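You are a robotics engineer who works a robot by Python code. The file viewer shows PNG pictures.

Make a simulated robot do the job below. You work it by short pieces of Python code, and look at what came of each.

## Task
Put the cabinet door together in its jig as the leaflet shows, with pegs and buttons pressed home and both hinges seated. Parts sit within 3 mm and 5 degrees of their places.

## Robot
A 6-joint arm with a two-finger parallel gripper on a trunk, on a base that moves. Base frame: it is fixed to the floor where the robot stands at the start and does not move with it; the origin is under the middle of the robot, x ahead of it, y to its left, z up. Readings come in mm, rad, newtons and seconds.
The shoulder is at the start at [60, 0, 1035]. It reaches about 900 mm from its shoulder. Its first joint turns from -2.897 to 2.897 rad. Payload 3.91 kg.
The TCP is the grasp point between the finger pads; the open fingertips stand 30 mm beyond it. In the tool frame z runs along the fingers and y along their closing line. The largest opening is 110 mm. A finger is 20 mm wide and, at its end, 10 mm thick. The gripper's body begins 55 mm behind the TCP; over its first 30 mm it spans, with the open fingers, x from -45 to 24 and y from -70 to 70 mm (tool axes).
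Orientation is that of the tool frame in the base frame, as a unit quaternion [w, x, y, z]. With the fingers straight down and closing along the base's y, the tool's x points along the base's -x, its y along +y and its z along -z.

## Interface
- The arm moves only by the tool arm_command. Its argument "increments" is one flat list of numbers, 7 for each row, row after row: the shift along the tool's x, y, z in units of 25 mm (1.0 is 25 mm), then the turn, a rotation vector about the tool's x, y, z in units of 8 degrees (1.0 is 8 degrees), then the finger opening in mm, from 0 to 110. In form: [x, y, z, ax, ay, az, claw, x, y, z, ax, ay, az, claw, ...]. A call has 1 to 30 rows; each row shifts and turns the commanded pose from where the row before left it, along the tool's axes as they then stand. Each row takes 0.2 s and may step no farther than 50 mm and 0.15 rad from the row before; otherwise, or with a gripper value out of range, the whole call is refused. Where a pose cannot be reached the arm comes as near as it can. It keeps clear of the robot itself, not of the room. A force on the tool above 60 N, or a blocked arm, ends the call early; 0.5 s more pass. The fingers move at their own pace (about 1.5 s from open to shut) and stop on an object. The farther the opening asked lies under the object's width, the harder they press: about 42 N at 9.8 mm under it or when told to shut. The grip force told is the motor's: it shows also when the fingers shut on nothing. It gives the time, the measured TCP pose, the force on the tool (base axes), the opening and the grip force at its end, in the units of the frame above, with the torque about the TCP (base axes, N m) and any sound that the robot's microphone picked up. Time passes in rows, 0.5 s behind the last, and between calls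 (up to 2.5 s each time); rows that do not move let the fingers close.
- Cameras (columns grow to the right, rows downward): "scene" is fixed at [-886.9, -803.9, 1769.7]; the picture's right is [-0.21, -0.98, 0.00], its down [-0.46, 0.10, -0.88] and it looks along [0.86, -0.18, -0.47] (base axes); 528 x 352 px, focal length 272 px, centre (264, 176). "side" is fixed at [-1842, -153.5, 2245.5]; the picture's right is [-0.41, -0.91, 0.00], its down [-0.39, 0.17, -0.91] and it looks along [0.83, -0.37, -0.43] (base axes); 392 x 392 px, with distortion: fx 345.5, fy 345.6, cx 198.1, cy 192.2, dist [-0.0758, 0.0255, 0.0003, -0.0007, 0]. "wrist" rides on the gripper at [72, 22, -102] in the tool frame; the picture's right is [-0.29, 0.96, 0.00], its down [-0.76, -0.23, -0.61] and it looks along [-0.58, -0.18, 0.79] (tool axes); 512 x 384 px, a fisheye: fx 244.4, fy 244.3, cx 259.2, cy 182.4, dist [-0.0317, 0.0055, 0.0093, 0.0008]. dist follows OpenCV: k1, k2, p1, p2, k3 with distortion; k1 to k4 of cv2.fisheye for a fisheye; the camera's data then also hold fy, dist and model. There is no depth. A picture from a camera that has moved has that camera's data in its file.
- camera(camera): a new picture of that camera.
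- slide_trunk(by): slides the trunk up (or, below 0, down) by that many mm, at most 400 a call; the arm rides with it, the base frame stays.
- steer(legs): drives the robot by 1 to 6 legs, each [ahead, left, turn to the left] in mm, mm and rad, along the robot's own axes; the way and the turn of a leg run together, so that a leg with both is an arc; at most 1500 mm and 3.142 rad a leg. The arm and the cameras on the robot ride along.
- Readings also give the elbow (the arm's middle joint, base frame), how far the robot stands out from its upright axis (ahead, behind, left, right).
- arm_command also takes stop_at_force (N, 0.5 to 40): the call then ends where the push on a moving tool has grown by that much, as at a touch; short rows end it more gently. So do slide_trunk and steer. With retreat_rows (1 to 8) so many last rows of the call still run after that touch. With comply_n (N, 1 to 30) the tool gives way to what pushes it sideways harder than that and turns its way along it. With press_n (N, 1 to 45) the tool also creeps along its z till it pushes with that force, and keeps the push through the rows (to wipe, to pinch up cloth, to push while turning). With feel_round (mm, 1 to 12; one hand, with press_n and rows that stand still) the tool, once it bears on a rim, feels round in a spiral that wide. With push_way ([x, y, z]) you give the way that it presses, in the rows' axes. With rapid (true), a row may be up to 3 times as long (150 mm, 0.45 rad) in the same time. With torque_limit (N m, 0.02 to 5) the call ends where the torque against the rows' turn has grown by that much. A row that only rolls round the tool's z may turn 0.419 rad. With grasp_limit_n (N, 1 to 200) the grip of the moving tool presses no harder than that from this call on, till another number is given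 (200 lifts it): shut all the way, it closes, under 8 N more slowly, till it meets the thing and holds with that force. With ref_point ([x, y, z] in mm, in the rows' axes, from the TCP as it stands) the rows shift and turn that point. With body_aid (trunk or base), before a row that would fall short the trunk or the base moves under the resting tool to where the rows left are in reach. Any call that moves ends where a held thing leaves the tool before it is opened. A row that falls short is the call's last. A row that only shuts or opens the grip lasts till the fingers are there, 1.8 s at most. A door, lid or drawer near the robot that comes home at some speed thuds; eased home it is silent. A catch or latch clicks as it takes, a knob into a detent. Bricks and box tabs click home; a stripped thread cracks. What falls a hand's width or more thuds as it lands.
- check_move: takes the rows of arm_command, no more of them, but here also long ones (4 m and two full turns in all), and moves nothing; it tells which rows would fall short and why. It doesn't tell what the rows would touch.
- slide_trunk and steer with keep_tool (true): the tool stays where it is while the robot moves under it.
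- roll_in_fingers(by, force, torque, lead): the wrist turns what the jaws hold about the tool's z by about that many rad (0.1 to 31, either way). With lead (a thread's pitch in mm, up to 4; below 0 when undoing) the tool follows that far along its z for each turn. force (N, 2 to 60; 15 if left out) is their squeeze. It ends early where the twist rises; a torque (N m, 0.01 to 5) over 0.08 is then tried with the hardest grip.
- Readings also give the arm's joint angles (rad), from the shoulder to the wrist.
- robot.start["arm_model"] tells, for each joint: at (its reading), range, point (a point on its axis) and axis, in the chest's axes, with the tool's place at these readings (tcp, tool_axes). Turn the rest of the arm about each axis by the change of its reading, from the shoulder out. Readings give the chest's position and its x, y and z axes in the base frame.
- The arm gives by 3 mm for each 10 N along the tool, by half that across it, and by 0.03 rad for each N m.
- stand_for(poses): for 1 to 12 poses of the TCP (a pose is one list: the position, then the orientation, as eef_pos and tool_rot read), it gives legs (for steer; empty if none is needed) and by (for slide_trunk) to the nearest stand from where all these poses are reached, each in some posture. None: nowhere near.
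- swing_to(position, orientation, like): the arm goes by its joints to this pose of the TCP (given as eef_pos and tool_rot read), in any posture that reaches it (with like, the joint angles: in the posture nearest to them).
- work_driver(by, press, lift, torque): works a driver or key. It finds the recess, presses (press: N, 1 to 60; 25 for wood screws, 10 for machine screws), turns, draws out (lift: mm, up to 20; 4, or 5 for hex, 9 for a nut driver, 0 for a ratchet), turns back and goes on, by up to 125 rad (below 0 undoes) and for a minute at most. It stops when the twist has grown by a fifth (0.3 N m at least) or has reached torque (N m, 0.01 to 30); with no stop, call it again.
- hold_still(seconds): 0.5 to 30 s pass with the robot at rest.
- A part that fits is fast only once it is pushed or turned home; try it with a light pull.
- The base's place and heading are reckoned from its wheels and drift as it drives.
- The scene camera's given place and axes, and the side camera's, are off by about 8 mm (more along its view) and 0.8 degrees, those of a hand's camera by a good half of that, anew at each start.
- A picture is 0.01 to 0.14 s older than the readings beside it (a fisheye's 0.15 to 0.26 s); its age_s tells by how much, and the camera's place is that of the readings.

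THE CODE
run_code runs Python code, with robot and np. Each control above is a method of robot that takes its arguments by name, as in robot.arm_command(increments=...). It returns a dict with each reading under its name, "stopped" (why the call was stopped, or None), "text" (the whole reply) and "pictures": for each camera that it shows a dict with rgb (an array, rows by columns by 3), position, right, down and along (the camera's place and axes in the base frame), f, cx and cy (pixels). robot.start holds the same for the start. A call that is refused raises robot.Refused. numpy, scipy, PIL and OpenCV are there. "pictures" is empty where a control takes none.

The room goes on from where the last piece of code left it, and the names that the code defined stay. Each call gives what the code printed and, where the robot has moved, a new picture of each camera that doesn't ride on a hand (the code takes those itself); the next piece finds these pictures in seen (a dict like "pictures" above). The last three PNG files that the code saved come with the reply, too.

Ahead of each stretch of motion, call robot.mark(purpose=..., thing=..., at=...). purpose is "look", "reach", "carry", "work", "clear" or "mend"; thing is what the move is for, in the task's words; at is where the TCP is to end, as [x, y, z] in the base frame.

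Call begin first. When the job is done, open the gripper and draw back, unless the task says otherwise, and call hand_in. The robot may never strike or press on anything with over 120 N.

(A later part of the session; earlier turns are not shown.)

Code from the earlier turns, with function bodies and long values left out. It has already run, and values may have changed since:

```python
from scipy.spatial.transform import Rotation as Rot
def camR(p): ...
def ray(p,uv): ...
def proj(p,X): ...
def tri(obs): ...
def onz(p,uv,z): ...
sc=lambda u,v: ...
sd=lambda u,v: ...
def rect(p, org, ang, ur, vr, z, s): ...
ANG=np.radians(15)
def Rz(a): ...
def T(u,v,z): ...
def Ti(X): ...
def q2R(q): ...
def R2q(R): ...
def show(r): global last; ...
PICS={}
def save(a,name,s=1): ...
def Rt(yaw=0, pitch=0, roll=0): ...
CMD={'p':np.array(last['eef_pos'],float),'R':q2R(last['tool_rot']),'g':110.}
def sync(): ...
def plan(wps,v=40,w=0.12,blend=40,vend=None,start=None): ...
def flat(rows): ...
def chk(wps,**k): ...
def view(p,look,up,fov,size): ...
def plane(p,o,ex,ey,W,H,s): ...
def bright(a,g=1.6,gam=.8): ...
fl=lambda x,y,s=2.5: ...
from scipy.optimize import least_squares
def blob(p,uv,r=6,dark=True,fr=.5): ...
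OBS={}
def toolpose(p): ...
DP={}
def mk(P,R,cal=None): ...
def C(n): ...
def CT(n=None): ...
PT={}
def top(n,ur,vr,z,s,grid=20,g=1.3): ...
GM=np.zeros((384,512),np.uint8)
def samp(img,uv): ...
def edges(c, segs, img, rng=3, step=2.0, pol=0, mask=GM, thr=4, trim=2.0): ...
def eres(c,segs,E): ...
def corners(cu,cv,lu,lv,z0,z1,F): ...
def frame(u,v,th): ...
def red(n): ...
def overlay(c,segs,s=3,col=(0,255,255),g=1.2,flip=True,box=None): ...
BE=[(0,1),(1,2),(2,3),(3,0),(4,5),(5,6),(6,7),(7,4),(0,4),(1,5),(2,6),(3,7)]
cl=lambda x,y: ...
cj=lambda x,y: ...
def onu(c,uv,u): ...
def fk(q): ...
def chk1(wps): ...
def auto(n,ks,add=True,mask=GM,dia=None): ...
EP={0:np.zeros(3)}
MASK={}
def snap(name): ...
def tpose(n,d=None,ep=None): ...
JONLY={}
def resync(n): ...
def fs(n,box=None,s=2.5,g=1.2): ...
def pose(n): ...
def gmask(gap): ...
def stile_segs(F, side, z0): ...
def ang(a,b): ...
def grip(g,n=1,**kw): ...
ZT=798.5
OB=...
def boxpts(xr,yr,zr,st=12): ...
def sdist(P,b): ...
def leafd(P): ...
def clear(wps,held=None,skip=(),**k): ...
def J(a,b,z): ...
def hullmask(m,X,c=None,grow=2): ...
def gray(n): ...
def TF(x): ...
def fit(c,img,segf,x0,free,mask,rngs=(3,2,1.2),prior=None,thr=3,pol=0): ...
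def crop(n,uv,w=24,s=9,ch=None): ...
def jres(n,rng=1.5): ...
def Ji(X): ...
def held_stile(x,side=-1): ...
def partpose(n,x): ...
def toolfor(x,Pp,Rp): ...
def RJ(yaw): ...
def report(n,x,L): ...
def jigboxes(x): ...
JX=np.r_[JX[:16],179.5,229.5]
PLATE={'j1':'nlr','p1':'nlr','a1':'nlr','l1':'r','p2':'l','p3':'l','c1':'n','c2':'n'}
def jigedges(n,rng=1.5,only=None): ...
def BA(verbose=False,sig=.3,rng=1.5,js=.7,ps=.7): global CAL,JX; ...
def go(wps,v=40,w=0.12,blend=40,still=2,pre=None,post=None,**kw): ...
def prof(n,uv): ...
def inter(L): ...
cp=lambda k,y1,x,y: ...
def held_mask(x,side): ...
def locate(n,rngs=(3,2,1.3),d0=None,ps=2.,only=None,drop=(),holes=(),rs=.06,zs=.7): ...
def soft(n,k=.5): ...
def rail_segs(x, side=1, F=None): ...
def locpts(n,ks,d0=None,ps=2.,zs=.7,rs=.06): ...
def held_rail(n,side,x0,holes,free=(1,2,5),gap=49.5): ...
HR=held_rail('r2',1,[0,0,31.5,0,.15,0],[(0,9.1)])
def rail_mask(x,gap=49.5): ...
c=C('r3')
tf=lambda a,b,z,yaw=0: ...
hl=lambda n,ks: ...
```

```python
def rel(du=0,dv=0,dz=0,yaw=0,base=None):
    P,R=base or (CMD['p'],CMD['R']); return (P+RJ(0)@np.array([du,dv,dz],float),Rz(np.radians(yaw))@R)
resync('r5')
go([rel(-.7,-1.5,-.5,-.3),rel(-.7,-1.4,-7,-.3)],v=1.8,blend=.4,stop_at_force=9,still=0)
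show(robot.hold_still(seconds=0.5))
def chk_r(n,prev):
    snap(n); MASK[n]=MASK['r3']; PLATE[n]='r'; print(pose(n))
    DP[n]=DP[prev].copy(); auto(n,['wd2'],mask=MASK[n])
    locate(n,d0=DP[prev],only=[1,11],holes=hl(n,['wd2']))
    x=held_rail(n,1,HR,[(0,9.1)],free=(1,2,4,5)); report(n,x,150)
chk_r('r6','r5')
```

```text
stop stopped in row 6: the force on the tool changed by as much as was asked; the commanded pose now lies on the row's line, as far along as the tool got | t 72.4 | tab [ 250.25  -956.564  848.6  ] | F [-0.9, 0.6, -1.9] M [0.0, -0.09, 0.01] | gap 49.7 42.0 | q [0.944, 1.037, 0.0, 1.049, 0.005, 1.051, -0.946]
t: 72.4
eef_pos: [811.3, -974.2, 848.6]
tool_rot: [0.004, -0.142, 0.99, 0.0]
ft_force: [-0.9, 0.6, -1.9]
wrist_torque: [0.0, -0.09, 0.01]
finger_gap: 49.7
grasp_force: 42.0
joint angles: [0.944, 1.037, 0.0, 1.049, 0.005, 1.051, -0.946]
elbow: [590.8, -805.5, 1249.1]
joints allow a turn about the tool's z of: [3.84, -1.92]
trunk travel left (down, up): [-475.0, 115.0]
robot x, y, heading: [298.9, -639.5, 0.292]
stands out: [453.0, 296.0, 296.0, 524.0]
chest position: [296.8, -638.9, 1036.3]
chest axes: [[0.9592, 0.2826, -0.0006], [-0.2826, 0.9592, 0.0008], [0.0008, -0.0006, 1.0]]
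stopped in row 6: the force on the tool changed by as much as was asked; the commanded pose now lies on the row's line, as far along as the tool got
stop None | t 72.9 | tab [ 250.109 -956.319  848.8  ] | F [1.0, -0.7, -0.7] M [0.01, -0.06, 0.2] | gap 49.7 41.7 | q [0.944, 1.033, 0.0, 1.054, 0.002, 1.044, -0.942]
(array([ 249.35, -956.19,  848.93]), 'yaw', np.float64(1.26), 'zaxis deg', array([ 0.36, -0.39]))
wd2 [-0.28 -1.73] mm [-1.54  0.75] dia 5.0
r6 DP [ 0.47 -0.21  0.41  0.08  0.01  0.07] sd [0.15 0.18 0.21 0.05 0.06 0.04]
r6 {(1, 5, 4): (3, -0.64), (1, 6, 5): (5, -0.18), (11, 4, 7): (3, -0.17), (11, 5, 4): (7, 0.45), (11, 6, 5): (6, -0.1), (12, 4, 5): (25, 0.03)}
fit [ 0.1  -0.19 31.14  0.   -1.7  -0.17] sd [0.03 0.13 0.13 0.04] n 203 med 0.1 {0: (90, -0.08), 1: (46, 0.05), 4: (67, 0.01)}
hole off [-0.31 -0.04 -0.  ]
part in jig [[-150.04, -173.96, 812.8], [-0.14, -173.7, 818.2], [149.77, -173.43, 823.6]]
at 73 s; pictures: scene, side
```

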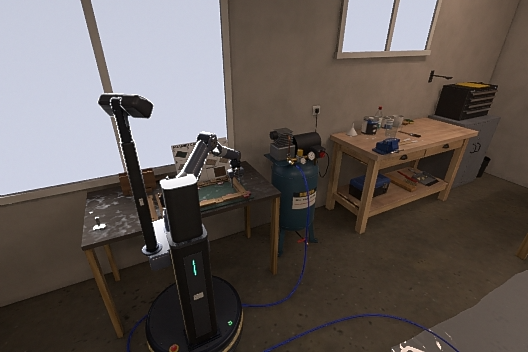

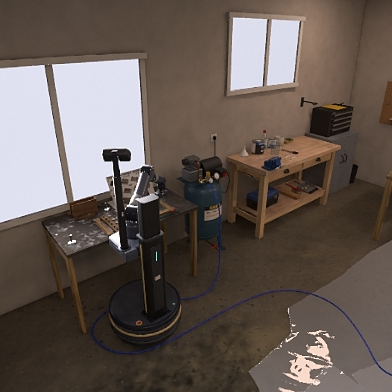

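```python
resync('r6')
go([rel(0,-1.6,.3,-.05)],v=1,still=3)
chk_r('r7','r6')
```

```text
stop None | t 74.4 | tab [ 250.498 -959.115  848.6  ] | F [0.6, 0.1, -0.7] M [0.01, -0.03, -0.02] | gap 49.7 41.7 | q [0.944, 1.037, 0.0, 1.047, -0.003, 1.049, -0.934]
   mean force: [0.72, 0.64, -1.29]
  err [ 0.7 -1.  -1. ] [-0.22  0.14 -0.41]
(array([ 250.01, -959.38,  848.59]), 'yaw', np.float64(0.85), 'zaxis deg', array([ 0.15, -0.5 ]))
wd2 [-0.13  1.07] mm [ 0.84 -0.76] dia 5.1
r7 DP [-0.7   0.53  0.36  0.04  0.    0.09] sd [0.14 0.17 0.2  0.05 0.06 0.04]
r7 {(1, 5, 4): (3, -0.17), (1, 6, 5): (4, 0.01), (11, 4, 7): (2, -0.35), (11, 5, 4): (7, 0.04), (11, 6, 5): (4, 0.11), (12, 4, 5): (22, -0.09)}
fit [ 0.1  -0.19 31.14  0.   -1.75 -0.15] sd [0.03 0.13 0.13 0.03] n 203 med 0.09 {0: (90, -0.06), 1: (46, 0.06), 4: (67, 0.02)}
hole off [-0.34 -0.06 -0.  ]
part in jig [[-150.45, -175.24, 812.85], [-0.54, -175.95, 817.82], [149.38, -176.65, 822.79]]
at 74 s; pictures: scene, side
```

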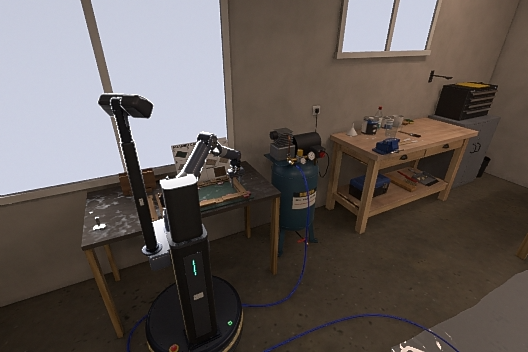

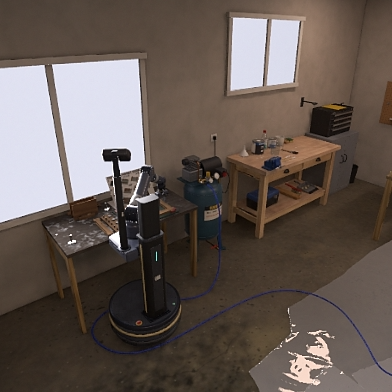

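```python
resync('r7')
go([rel(.3,0,-2.2,0),rel(.4,1.2,-2.8,.45),rel(.4,1.2,-8,.45)],v=1.6,blend=.3,stop_at_force=12,still=0)
show(robot.hold_still(seconds=0.5))
chk_r('r8','r7')
```

```text
stop None | t 76.2 | tab [ 250.604 -957.176  843.2  ] | F [0.5, -1.0, 2.6] M [-0.01, 0.28, -0.02] | gap 49.7 41.8 | q [0.939, 1.051, 0.0, 1.038, -0.01, 1.051, -0.932]
  err [0.8 0.3 2.2] [-0.08  0.44 -0.06]
stop None | t 76.7 | tab [ 250.63  -957.079  843.3  ] | F [0.3, -1.0, 3.7] M [0.01, 0.32, -0.02] | gap 49.7 42.6 | q [0.939, 1.049, 0.0, 1.04, -0.01, 1.049, -0.932]
(array([ 250.81, -957.66,  843.17]), 'yaw', np.float64(1.31), 'zaxis deg', array([-0.34, -0.46]))
wd2 [ 0.87 -0.28] mm [0.05 1.03] dia 4.9
r8 DP [-0.54 -0.4   0.39  0.03 -0.    0.08] sd [0.17 0.17 0.2  0.05 0.06 0.05]
r8 {(1, 5, 4): (2, -0.29), (1, 6, 5): (3, 0.22), (11, 5, 4): (7, -0.13), (11, 6, 5): (3, -0.06), (12, 4, 5): (28, -0.03)}
fit [ 0.1  -0.19 31.09  0.   -0.36 -0.22] sd [0.03 0.13 0.12 0.03] n 204 med 0.08 {0: (91, -0.05), 1: (46, 0.04), 4: (67, 0.0)}
hole off [-0.06  0.    0.  ]
part in jig [[-150.35, -175.4, 812.42], [-0.35, -175.15, 812.47], [149.65, -174.91, 812.53]]
at 77 s; pictures: scene, side
```

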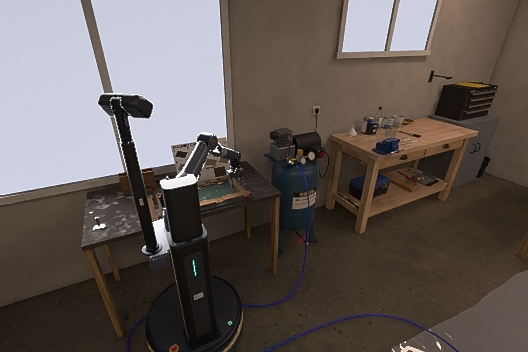

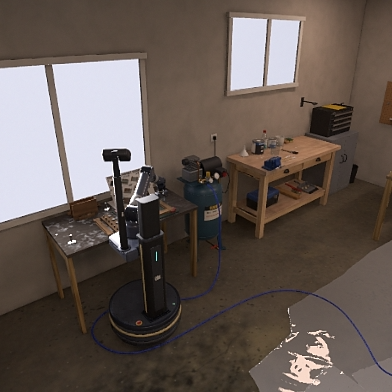

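```python
c=CT()
def onx(uv,x):
    d=ray(c,uv)[0];return (c['position']+d*(x-c['position'][0])/d[0]).round(1)
for nm,q in {'frontL':(230,498),'frontR':(1005,345),'rearL':(155,382),'rearR':(1042,241),'creaseL':(170,355),'creaseR':(1032,230),'2L':(62,165),'2R':(1083,80),'2topL':(330,5),'2topR':(930,5),'2mid':(640,22)}.items():
    print(nm,[onx(fl(*q),x).tolist() for x in(24,30)])
# third rail from l1 and h1
def F3(x):
    R=Rz(ANG+np.radians(90+x[2]));o=T(x[0],x[1],x[3]);return lambda a,b,z:o+R@np.array([a,b,z],float)
c1=C('l1');u,_=blob(PICS['l1'],cl(912,453),4); print('hole',Ti(onz(c1,u,820.1)))
print('right end corners',Ti(onz(c1,[cl(980,512),cl(1003,392)],820.1)),'near edge',Ti(onz(c1,[cl(660,543)],820.1)),'far',Ti(onz(c1,[cl(610,455),cl(870,420)],820.1)))
ch=lambda x,y:(229-((x+.5)/6-.5),259-((y+.5)/6-.5)); c2=C('h1')
print('left far corner',Ti(onz(c2,[ch(42,563)],820.1)))
for nm,a,b in(('p1 TR',cl(345,437),ch(1021,193)),('p2 TR',cl(452,268),ch(850,130))): print(nm,Ti(tri([(c1,a),(c2,b)])[0]))
print('p1 BL',Ti(onz(c2,[ch(372,932)],800)),'p2 BL',Ti(onz(c2,[ch(238,780)],800)),'BR',Ti(onz(c1,[cl(672,855),cl(725,680)],800)))
print('mullion',[onu(c2,fl(*q),657).round() for q in((747,430),)], onu(c1,cl(415,235),659).round(),onu(c1,cl(312,250),659).round())
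print('leaflet BL',Ti(onz(c2,[ch(1190,560),ch(1055,483)],800)),'TL',Ti(tri([(c2,fl(1111,199)),(C('p3'),fl(1040,150))])[0]))
save(np.hstack([fs('c1',(400,150,512,310),6),fs('c7',(400,170,512,330),6)]),'w0.png')
```

```text
frontL [[24.0, 53.3, -59.7], [30.0, 49.1, -65.3]]
frontR [[24.0, -53.4, -58.8], [30.0, -44.2, -64.5]]
rearL [[24.0, 53.2, -77.5], [30.0, 49.0, -80.9]]
rearR [[24.0, -52.0, -77.5], [30.0, -43.0, -80.9]]
creaseL [[24.0, 50.1, -79.7], [30.0, 46.3, -82.8]]
creaseR [[24.0, -48.8, -79.1], [30.0, -40.2, -82.3]]
2L [[24.0, 51.6, -100.6], [30.0, 47.6, -101.1]]
2R [[24.0, -49.3, -101.0], [30.0, -40.7, -101.5]]
2topL [[24.0, 27.0, -104.6], [30.0, 26.1, -104.6]]
2topR [[24.0, -22.8, -104.1], [30.0, -17.5, -104.2]]
2mid [[24.0, 4.8, -99.6], [30.0, 6.6, -100.3]]
hole [[ 606.687 -494.627  820.1  ]]
right end corners [[ 578.818 -522.565  820.1  ]
 [ 628.295 -520.123  820.1  ]] near edge [[ 579.713 -412.936  820.1  ]] far [[ 621.62  -376.852  820.1  ]
 [ 624.012 -475.558  820.1  ]]
left far corner [[ 629.028 -221.749  820.1  ]]
p1 TR [ 476.687 -445.346  946.055]
p2 TR [ 537.216 -444.876  945.036]
p1 BL [[ 478.443 -238.595  800.   ]] p2 BL [[ 540.106 -237.055  800.   ]] BR [[ 483.003 -435.363  800.   ]
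 [ 543.773 -435.092  800.   ]]
mullion [array([ 657., -257.,  888.])] [ 659. -317.  884.] [ 659. -266.  885.]
leaflet BL [[ 444.325 -606.692  800.   ]
 [ 509.828 -602.743  800.   ]] TL [ 505.095 -487.697 1049.282]
at 77 s; pictures: w0.png
```

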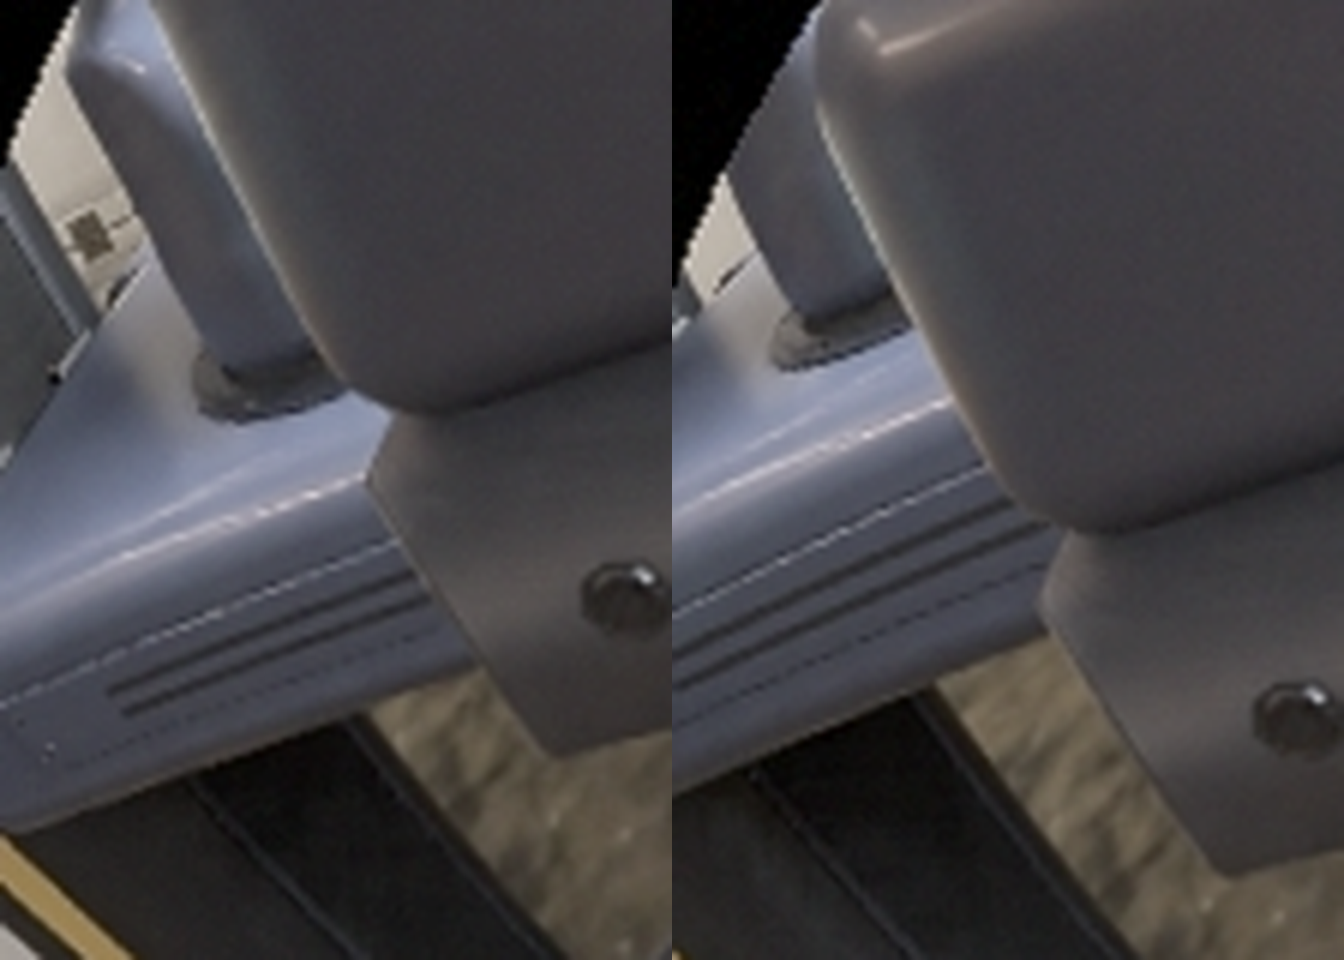

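```python
def panel_c(x):
    u,v,yaw,lean,L,H,t=x[:7]; R=Rz(ANG+np.radians(yaw))@Rot.from_euler('y',np.radians(lean)).as_matrix(); o=T(u,v,800.)
    return lambda a,b,z:o+R@np.array([a*t/2,b*L/2,z*H])   # a=-1 front, b=+1 left, z 0..1
def pedges(x,spec):
    F=panel_c(x); D={'tf':((-1,-1,1),(-1,1,1)),'tb':((1,-1,1),(1,1,1)),'lf':((-1,1,.02),(-1,1,1)),'lb':((1,1,.02),(1,1,1)),'rf':((-1,-1,.02),(-1,-1,1)),'rb':((1,-1,.02),(1,-1,1)),
    'bl':((-1,1,0),(-1,.72,0)),'br':((-1,-1,0),(-1,-.72,0))}
    return [(F(*D[k][0]),F(*D[k][1])) for k in spec.split()]
MASK['h2']=gmask(66)
SP={1:{'l1':'tf tb rf rb br','h1':'tf tb lf lb rf bl','p3':'lf bl','j1':'tf tb lf','h2':'rf'},2:{'l1':'tf tb rf rb br','h1':'tf tb rf lb bl','j1':'tb lf'}}
PX={1:np.array([484.,-334,1,0,210,140,8]),2:np.array([544.,-334,1,0,210,140,8])}
for k in(1,2):
    for rng in(7,4,2.5,1.5):
        D=[(C(n),sp,edges(C(n),pedges(PX[k],sp),gray(n),rng if 1 else 0,2.5,mask=MASK.get(n,GM),thr=2.5)) for n,sp in SP[k].items()]
        fr=[0,1,2,3,4,5] if rng>3 and k==1 else [0,1,2,3,4,5,6] if k==1 else [0,1,2,3]
        if k==2: PX[2][4:]=PX[1][4:]
        def f(y):
            x=PX[k].copy();x[fr]=y; return np.concatenate([eres(c,pedges(x,sp),E) for c,sp,E in D])
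        s=least_squares(f,PX[k][fr],loss='cauchy',f_scale=.5); PX[k][fr]=s.x
    print(k,PX[k].round(2),np.median(abs(s.fun)))
al='tf tb lf lb rf rb bl br'
sg=pedges(PX[1],al)+pedges(PX[2],al)
save(overlay(C('h1'),sg,6,g=1.8,box=(40,90,220,260)),'w0.png'); save(overlay(C('l1'),sg,8,g=2,box=(400,10,512,110)),'w1.png');save(overlay(C('j1'),sg,8,g=1.6,box=(430,150,512,270)),'w2.png')
```

```text
1 [ 479.15 -336.16    0.36   -0.02  219.11  146.55    8.46] 0.14423989163102446
2 [ 531.37 -336.56    1.65    2.73  219.11  146.55    8.46] 0.2770817194820738
at 77 s; pictures: w0.png, w1.png, w2.png
```

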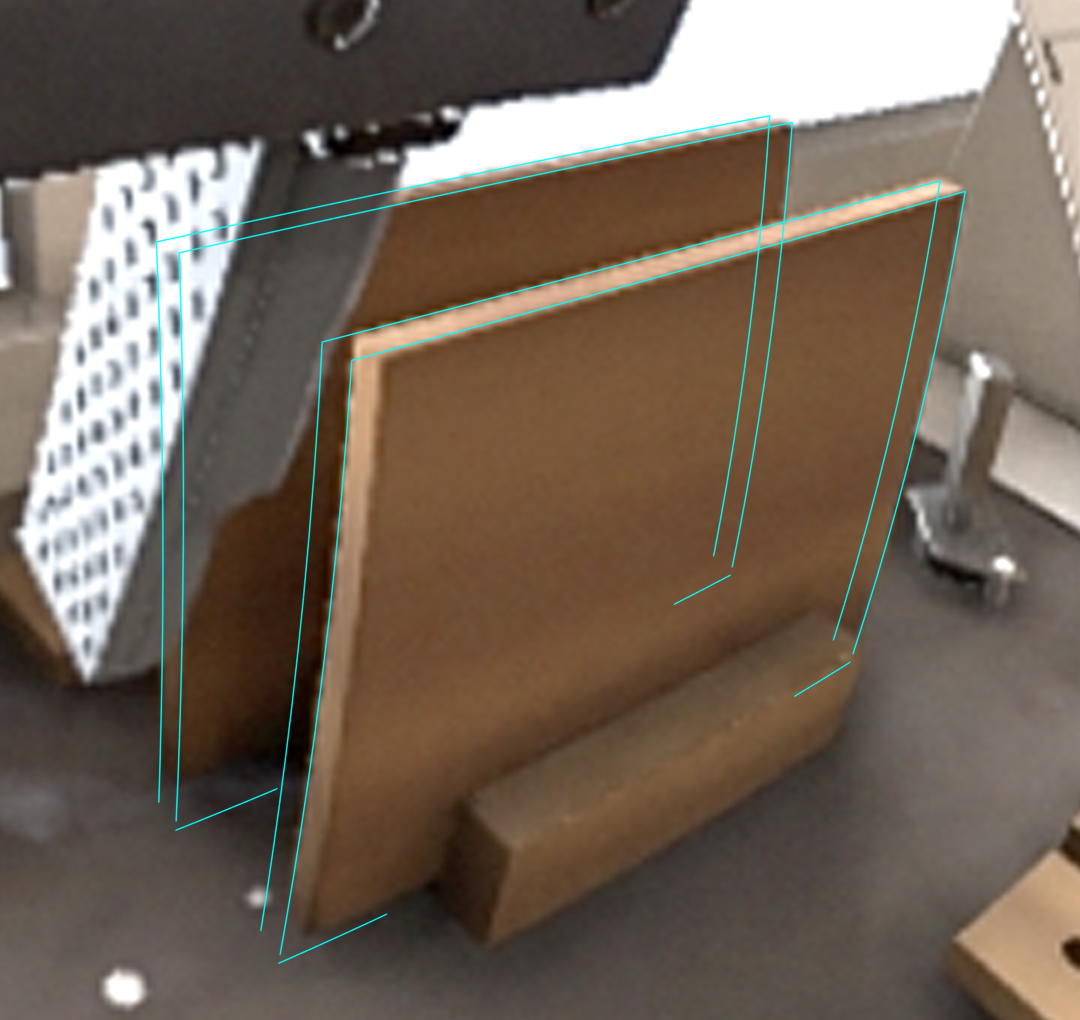

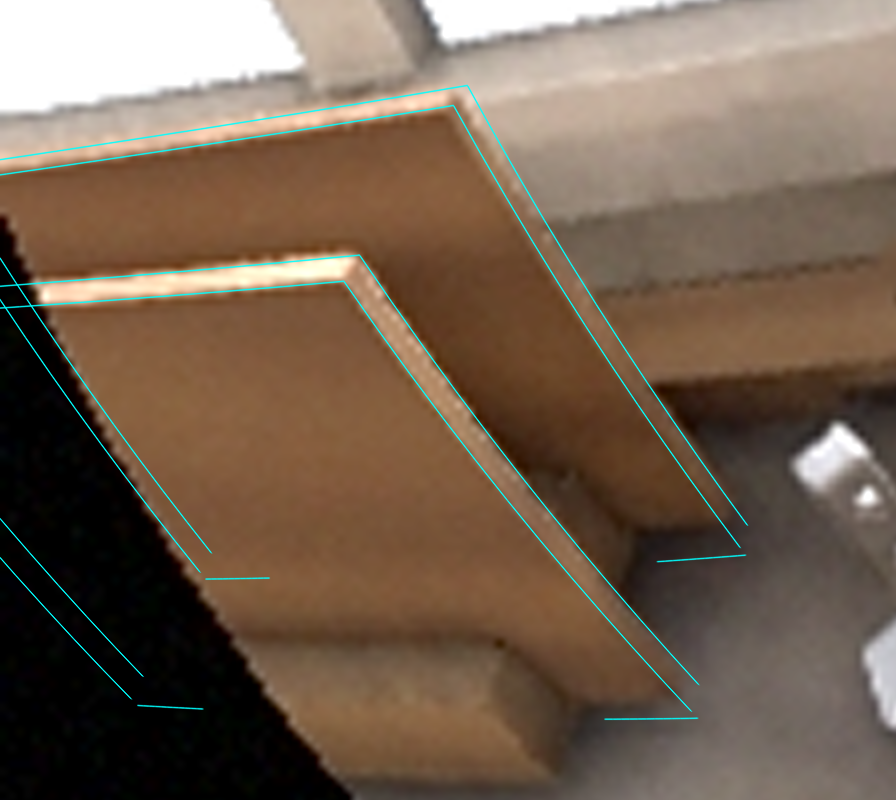

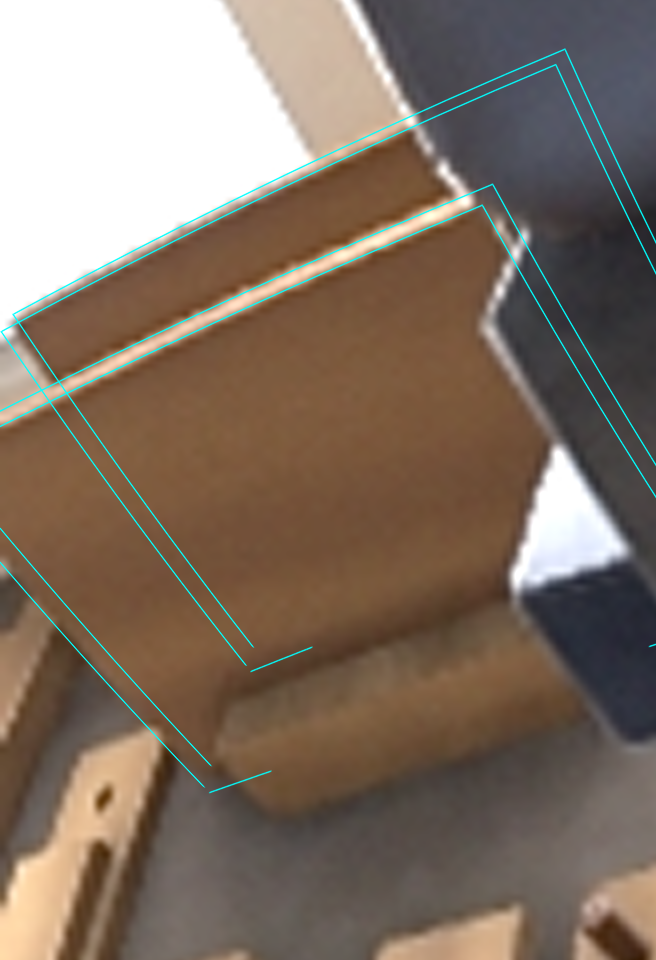

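```python
def panel_c(x):
    u,v,yaw,lean,L,H,t,z0=x[:8]; R=Rz(ANG+np.radians(yaw))@Rot.from_euler('y',np.radians(lean)).as_matrix(); o=T(u,v,z0)
    return lambda a,b,z:o+R@np.array([a*t/2,b*L/2,z*H])
PX={1:np.array([479.,-339,.5,0,213.5,140,8,806]),2:np.array([540.,-339,.5,0,213.5,140,8,806])}
for k in(1,2):
    for rng in(2.5,2,1.5):
        if k==2: PX[2][4:]=PX[1][4:]
        D=[(C(n),sp,edges(C(n),pedges(PX[k],sp),gray(n),rng,2.5,mask=MASK.get(n,GM),thr=2.)) for n,sp in SP[k].items()]
        fr=[0,1,2,3,4,5,6,7] if k==1 else [0,1,2,3]
        def f(y):
            x=PX[k].copy();x[fr]=y; return np.concatenate([eres(c,pedges(x,sp),E) for c,sp,E in D])
        s=least_squares(f,PX[k][fr],loss='cauchy',f_scale=.5); PX[k][fr]=s.x
    print(k,PX[k].round(2),np.median(abs(s.fun)))
sg=pedges(PX[1],al)+pedges(PX[2],al)
save(np.hstack([overlay(C('h1'),sg,5,g=1.8,box=(40,90,220,260)),overlay(C('l1'),sg,5,g=2,box=(400,0,512,170))]),'w0.png')
# chest underside
def chestray(n,uv): 
    c=C(n);d=ray(c,uv)[0];o=c['position'];return o,d
for n,y1,q in(('c1',310,(200,775)),('c7',330,(200,705))):
    o,d=chestray(n,(511-((q[0]+.5)/6-.5),y1-1-((q[1]+.5)/6-.5)))
    o=(o-np.array([296.8,-638.8,0]))@Rz(.2864);d=d@Rz(.2864)
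    print(n,[ (o+d*(y-o[1])/d[1]).round() for y in(-120,-140,-160)])
```

```text
1 [ 477.69 -338.48    0.98    0.02  214.88  138.85    8.23  808.42] 0.11159675597119718
2 [ 536.09 -336.81    1.76    0.19  214.88  138.85    8.23  808.42] 0.2993586496197113
c1 [array([ -21., -120.,  802.]), array([   1., -140.,  818.]), array([  23., -160.,  835.])]
c7 [array([  24., -120.,  801.]), array([  42., -140.,  813.]), array([  61., -160.,  826.])]
at 77 s; pictures: w0.png
```

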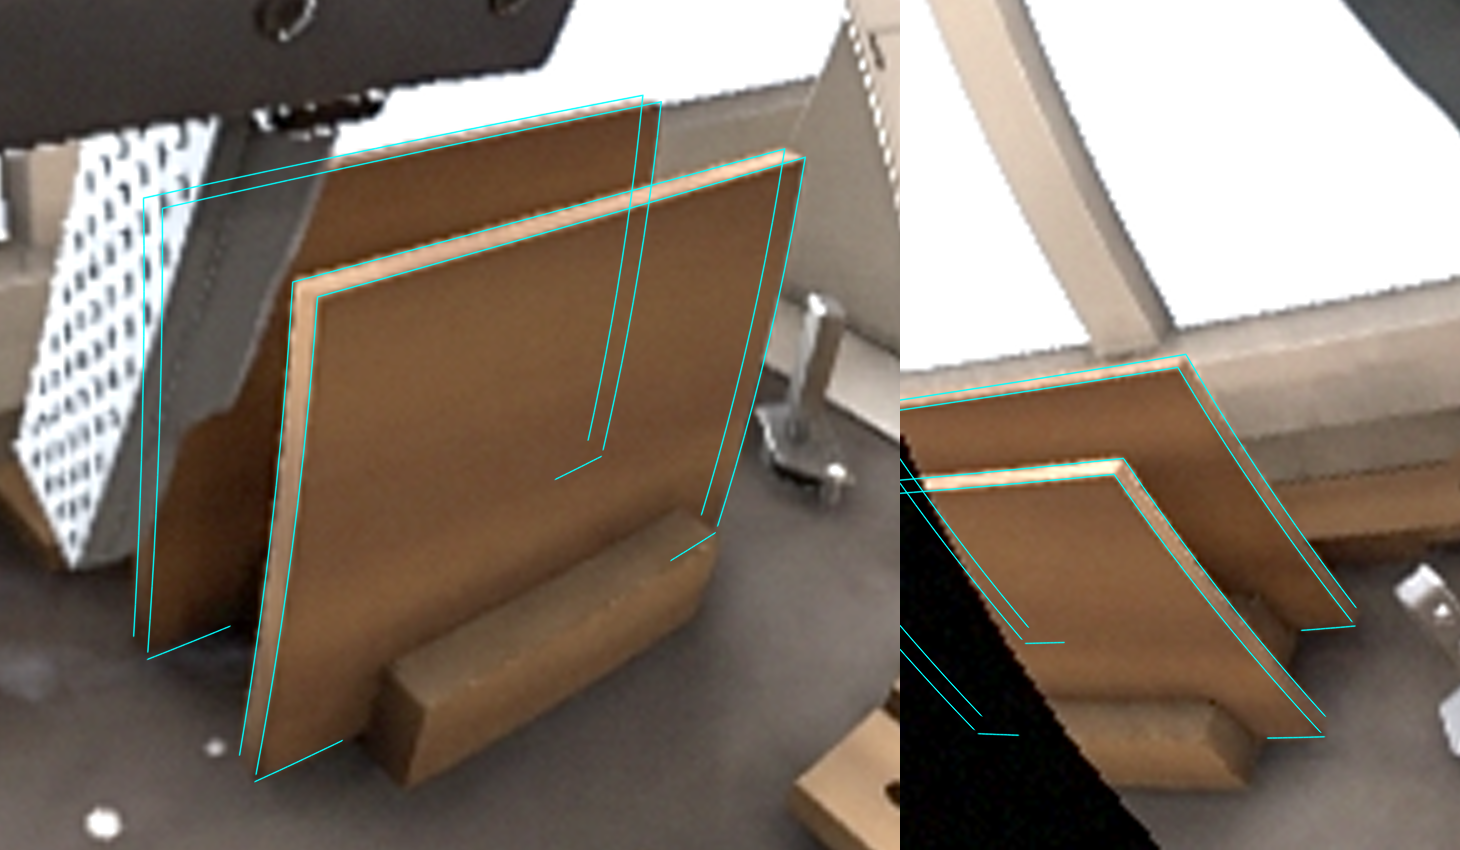

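```python
robot.mark(purpose='clear',thing='right rail',at=list(CMD['p']+[0,0,80]))
grip(62)
show(robot.slide_trunk(by=80))
robot.mark(purpose='reach',thing='left rail',at=list(T(604.5,-422,832)))
r=show(robot.steer(legs=[[36,0,0]])); r=show(robot.hold_still(seconds=.5)); print(r['text'])
EP[1]=np.zeros(3); EPOCH=2
snap('e1'); MASK['e1']=gmask(62); print(pose('e1'))
save(overlay(C('e1'),[(b[i],b[j]) for b in jigboxes(JX) for i,j in BE[4:8]],3),'w0.png')
```

```text
stop None | t 77.7 | tab [ 251.19  -956.919  843.5  ] | F [0.2, -0.5, -0.6] M [0.02, -0.05, 0.02] | gap 61.8 0.0 | q [0.939, 1.051, 0.0, 1.037, -0.01, 1.052, -0.932]
stop None | t 79.2 | tab [ 250.649 -957.395  922.9  ] | F [-0.7, 0.2, 0.7] M [0.0, -0.01, -0.04] | gap 61.8 0.0 | q [0.941, 1.051, 0.0, 1.04, -0.01, 1.051, -0.934]
stop None | t 80.4 | tab [ 286.09  -957.264  924.   ] | F [0.3, -0.1, 0.0] M [0.02, 0.04, -0.01] | gap 61.8 0.1 | q [0.941, 1.051, 0.0, 1.038, -0.01, 1.052, -0.934]
stop None | t 80.9 | tab [ 286.09  -957.264  924.1  ] | F [0.3, 0.4, 0.5] M [0.04, 0.03, -0.03] | gap 61.8 0.0 | q [0.941, 1.051, 0.0, 1.04, -0.01, 1.052, -0.934]
t: 80.9
eef_pos: [846.1, -965.6, 924.1]
tool_rot: [-0.003, -0.142, 0.99, -0.003]
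ft_force: [0.3, 0.4, 0.5]
mean force: [-0.11, -0.03, -0.16]
wrist_torque: [0.04, 0.03, -0.03]
finger_gap: 61.8
grasp_force: 0.0
joint angles: [0.941, 1.051, 0.0, 1.04, -0.01, 1.052, -0.934]
elbow: [628.5, -796.2, 1322.5]
trunk travel left (down, up): [-555.0, 35.0]
robot x, y, heading: [329.9, -630.7, 0.291]
stands out: [457.0, 296.0, 296.0, 524.0]
chest position: [332.8, -628.2, 1114.9]
chest axes: [[0.9593, 0.2823, -0.0006], [-0.2823, 0.9593, 0.0008], [0.0008, -0.0006, 1.0]]
(array([ 286.55, -957.8 ,  923.42]), 'yaw', np.float64(1.25), 'zaxis deg', array([-0.43, -0.27]))
at 81 s; pictures: scene, side, w0.png
```

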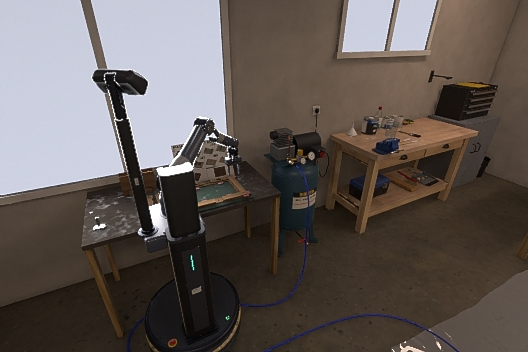

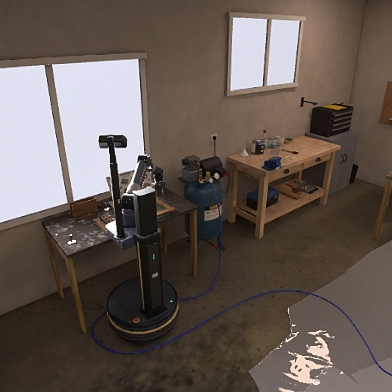

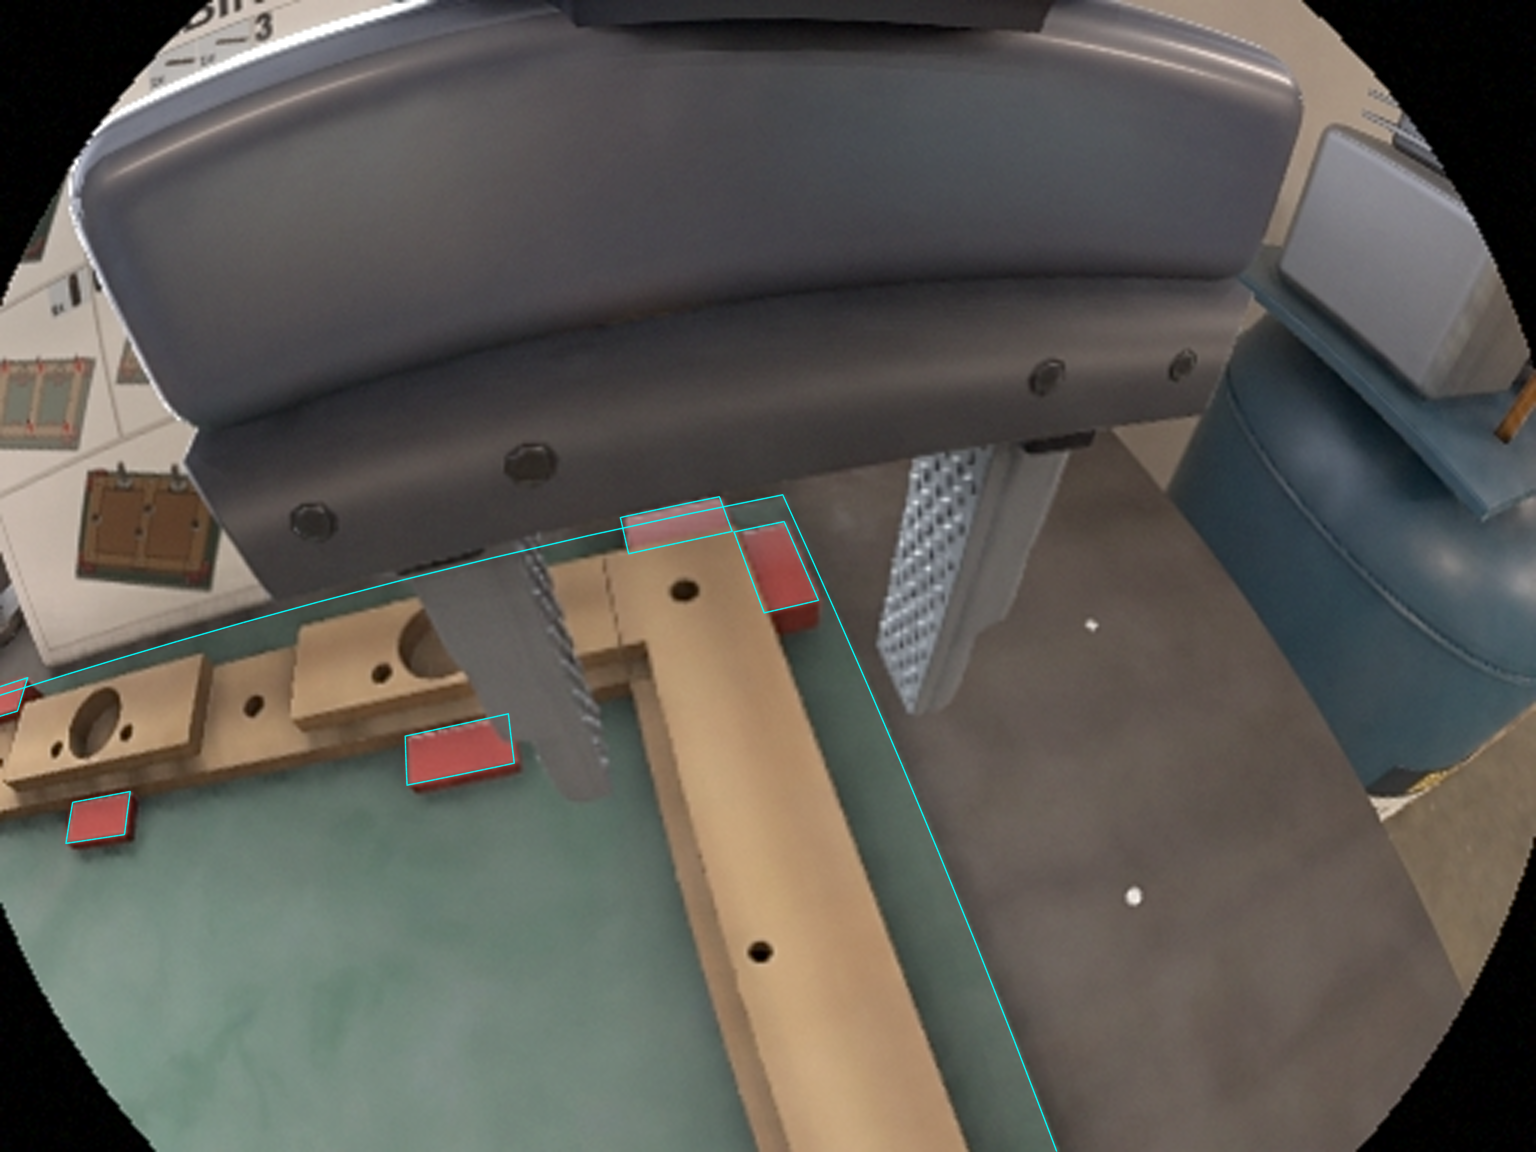

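```python
del EP[1]; EPOCH=1; PICS['e1']['ep']=1
BODY=np.vstack([boxpts((-45,24),(-55,55),(-85,-55)),boxpts((-45,26),(-55,55),(-130,-85)),boxpts((24,100),(-8,52),(-135,-85)),boxpts((-48,48),(-48,48),(-250,-130))])
OB['panels']=((472,544),(-447,-229),(ZT,948)); OB['rack']=((450,566),(-405,-272),(ZT,831)); OB['mullion']=((653,900),(-322,-255),(824,2000)); OB['wall']=((687,900),(-1300,200),(0,2000)); OB['sill']=((654,900),(-1300,200),(824,878))
OB['chest']=((-300,56),(-640,-360),(875,955)); OB['armbase']=((-160,25),(-590,-410),(955,1200))
P,R=toolpose(PICS['e1']); CMD['p']=P; CMD['R']=Rz(0)@Rot.from_matrix(np.array([R,CMD['R']])).mean().as_matrix()
G3=T(604.5,-422,832.5); R3=Rt(89.9)
wps=[(T(300,-760,975),Rt(20),60),(T(400,-450,1010),Rt(70),60),(T(590,-422,1010),R3,60),(G3+[0,0,160],R3,60)]
clear(wps,skip=('table',)); chk(wps+[(G3,R3,60)])
go(wps,v=42)
snap('t1'); MASK['t1']=gmask(60); print(pose('t1')); save(fs('t1',g=1.5),'w0.png')
```

```text
{('body', 'wall'): (27, [604.0, -422.0, 992.0]), ('fing', 'panels'): (25, [603.0, -422.0, 995.0])}
25 every row is in reach
stop None | t 86.1 | tab [ 605.56  -419.111  989.3  ] | F [0.0, -0.1, -0.1] M [-0.02, -0.02, 0.0] | gap 60.8 0.0 | q [-0.093, 1.278, 0.0, 0.361, -0.003, 1.506, -1.454]
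   mean force: [0.36, 0.24, 0.03]
  err [ 1.1  2.9 -3.2] [-0.2   0.3   0.05]
(array([ 605.35, -418.91,  988.79]), 'yaw', np.float64(89.93), 'zaxis deg', array([-0.31, -0.11]))
at 86 s; pictures: scene, side, w0.png
```

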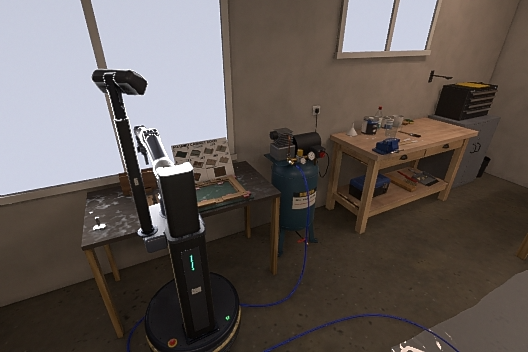

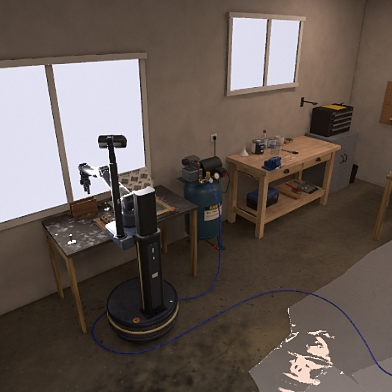

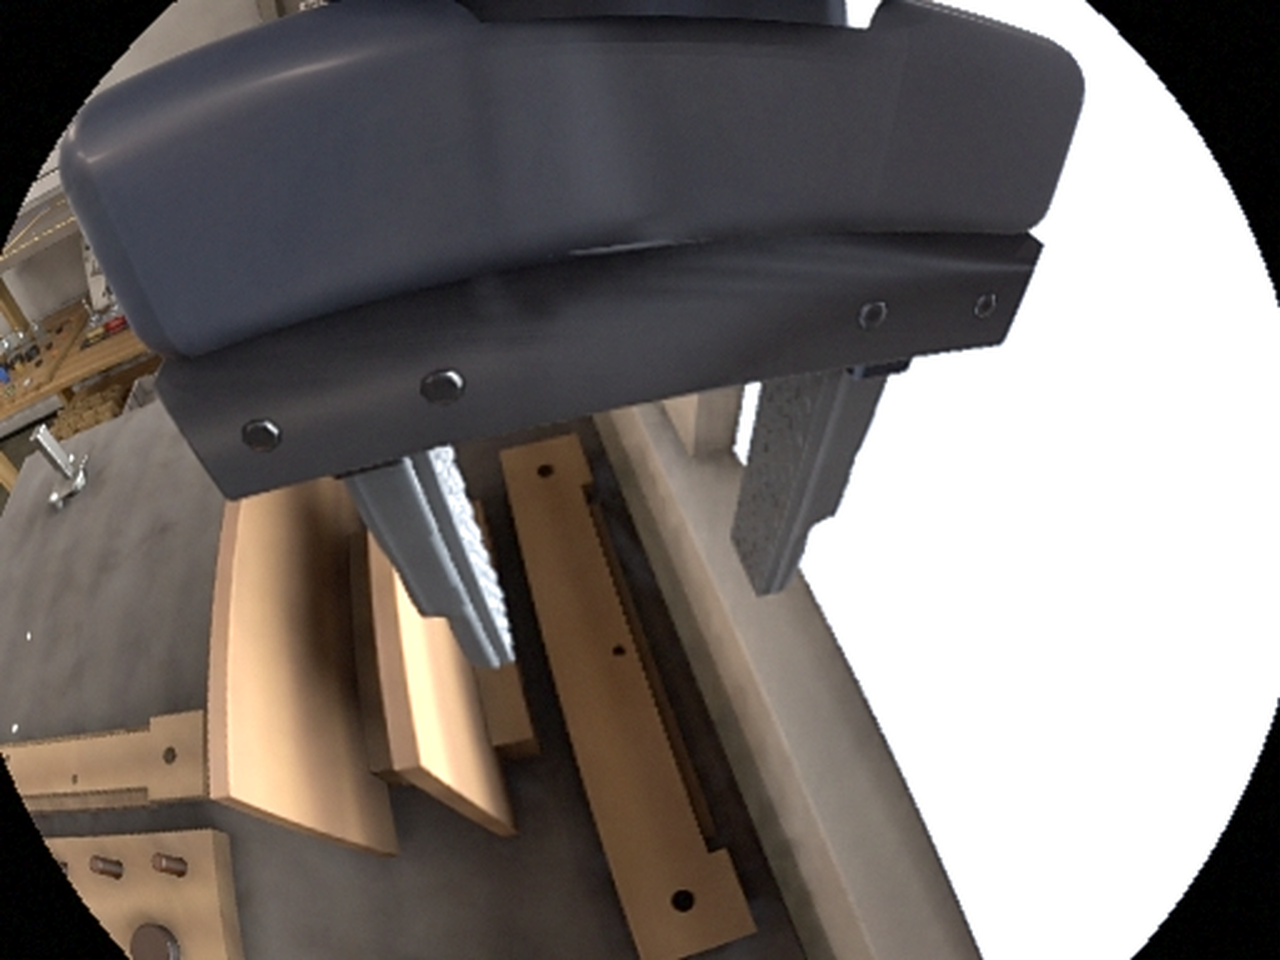

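```python
auto('t1',['m2','mb2'],mask=MASK['t1'],add=False)
c=C('t1'); hs=[onz(c,blob(PICS['t1'],fl(*q),r)[0],820.1)[0] for q,r in(((683,900),7),((619,650),4),((545,470),5))]
print(Ti(hs),np.linalg.norm(hs[0]-hs[2]))
print('panel2 top back',Ti(onz(c,[fl(419,766),fl(398,640)],947.3)),'front',Ti(onz(c,[fl(392,770),fl(370,600)],947.3)))
print('panel1 top',Ti(onz(c,[fl(209,798),fl(226,795)],947.3)))
print('rack',Ti(onz(c,[fl(535,738),fl(497,746),fl(485,505)],830)))
print('sill',Ti(onz(c,[fl(850,950),fl(720,640),fl(640,420)],878)),'glass',Ti(onz(c,[fl(978,950),fl(810,590)],878)),'mullion',Ti(onz(c,[fl(697,455),fl(732,452)],878)))
ct=CT()
for q in((332,475),(420,615),(445,620),(462,660),(905,365),(885,378),(835,518),(783,590)):
    d=ray(ct,fl(*q))[0]; print(q,(ct['position']+d*(10-ct['position'][0])/d[0]).round(1))
```

```text
m2 [0.03 0.25] mm [-0.07  0.38] dia 8.9
mb2 [0.07 0.3 ] mm [-0.24  0.49] dia 4.8
[[ 605.126 -495.136  820.1  ]
 [ 612.881 -370.294  820.1  ]
 [ 602.183 -245.959  820.1  ]] 249.1941335657347
panel2 top back [[ 543.036 -444.881  947.3  ]
 [ 541.878 -407.677  947.3  ]] front [[ 535.545 -444.671  947.3  ]
 [ 534.163 -392.53   947.3  ]]
panel1 top [[ 476.149 -445.801  947.3  ]
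 [ 482.53  -445.392  947.3  ]]
rack [[ 564.001 -406.44   830.   ]
 [ 546.333 -406.162  830.   ]
 [ 563.6   -269.2    830.   ]]
sill [[ 648.637 -533.818  878.   ]
 [ 646.123 -403.022  878.   ]
 [ 651.618 -277.936  878.   ]] glass [[ 693.421 -558.952  878.   ]
 [ 690.524 -393.755  878.   ]] mullion [[ 670.828 -308.905  878.   ]
 [ 688.006 -311.882  878.   ]]
(332, 475) [ 10.   45.9 -45.5]
(420, 615) [10.  44.7 -3.4]
(445, 620) [10.  40.6  0.5]
(462, 660) [10.  41.8 19.7]
(905, 365) [ 10.  -48.  -43.8]
(885, 378) [ 10.  -44.3 -41.4]
(835, 518) [ 10.  -45.2  -0.7]
(783, 590) [ 10.  -38.1  27. ]
at 86 s; pictures: none, as the robot has not moved
```

```python
save(top('t1',(520,720),(-560,-280),878,5,g=2),'w0.png')
def prof2(n,uv):
    o,d=prof(n,uv); return o,d
```

```text
at 86 s; pictures: w0.png
```

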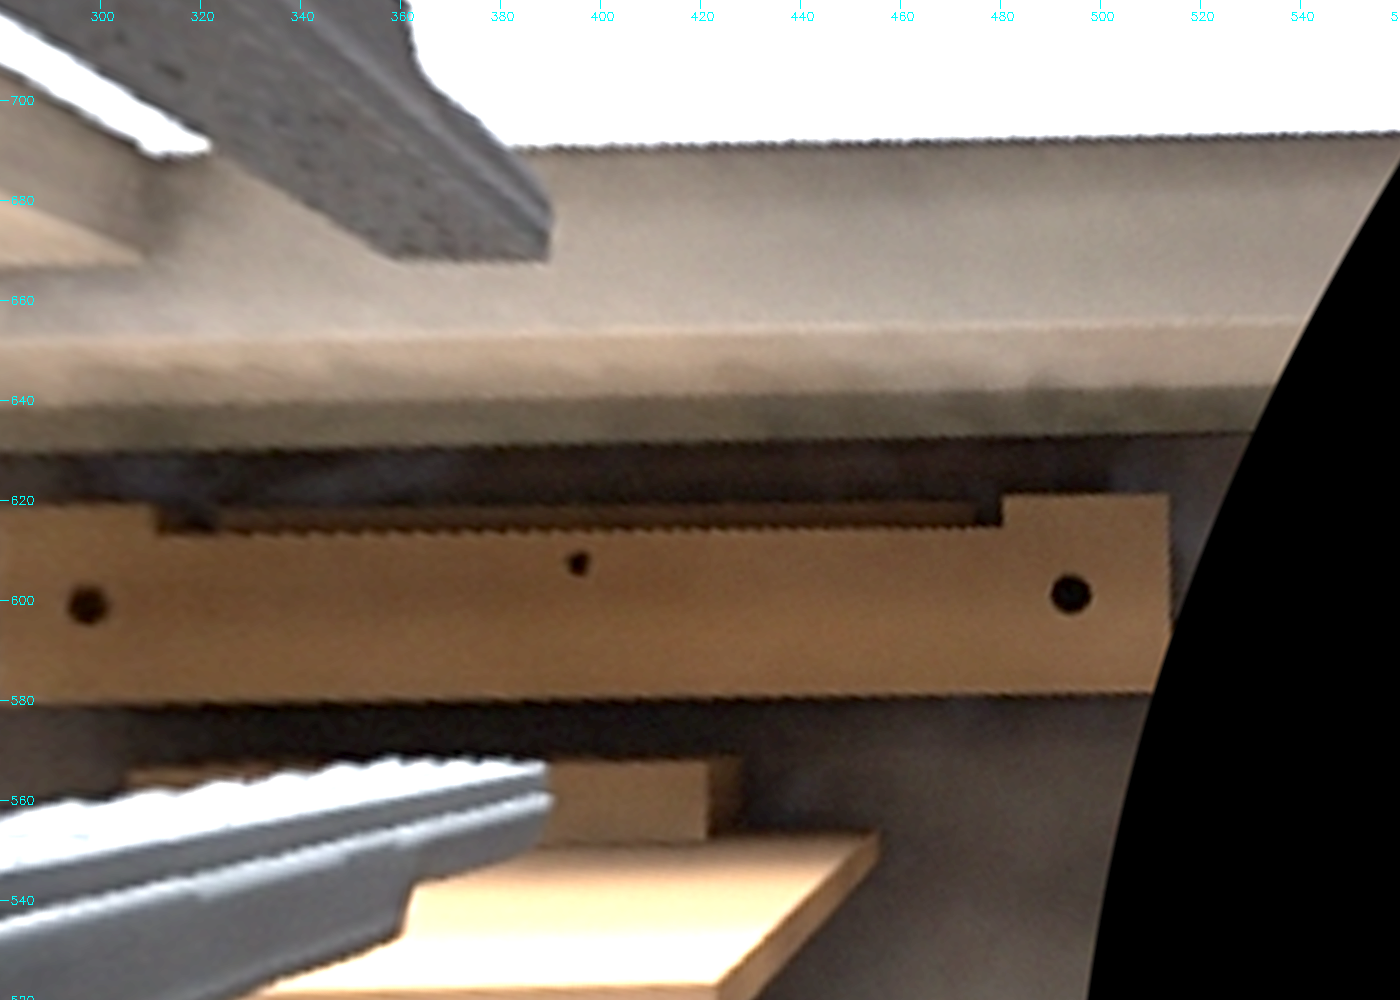

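```python
PT['lr1'],PT['lrb'],PT['lr2']=hs
for k,q in zip(('lr1','lrb','lr2'),hs): OBS[k]={'t1':proj(c,q)[0]}
soft('t1',.8)
G3=T(603.5,-424,832.5); R3=Rt(90.68)
go([(G3+[0,0,68],R3,57)],v=30)
snap('t2'); MASK['t2']=gmask(57); print(pose('t2'))
auto('t2',['lr1'],mask=MASK['t2']); auto('t2',['lrb'],mask=MASK['t2'],dia=6); locpts('t2',['lr1','lrb']); print(pose('t2'))
save(fs('t2',g=1.8),'w0.png')
```

```text
stop None | t 87.8 | tab [ 603.232 -426.252  902.3  ] | F [-0.3, 1.0, 0.3] M [-0.02, 0.01, -0.01] | gap 57.7 0.1 | q [-0.08, 1.372, 0.0, 0.436, 0.002, 1.339, -1.475]
   mean force: [-0.01, 0.27, -0.01]
  err [-0.3 -2.3  1.8] [-0.04  0.32 -0.24]
(array([ 603.2 , -426.4 ,  902.89]), 'yaw', np.float64(90.41), 'zaxis deg', array([-0.28,  0.1 ]))
lr1 [ 0.41 -0.  ] mm [-0.29  0.09] dia 10.2
lrb [0.11 0.36] mm [0.01 0.43] dia 5.6
t2 DP [ 0.23 -0.06 -0.33 -0.   -0.    0.02] res [-0.1  0.1  0.1 -0.1]
(array([ 603.4 , -426.52,  902.56]), 'yaw', np.float64(90.43), 'zaxis deg', array([-0.28,  0.09]))
at 88 s; pictures: scene, side, w0.png
```

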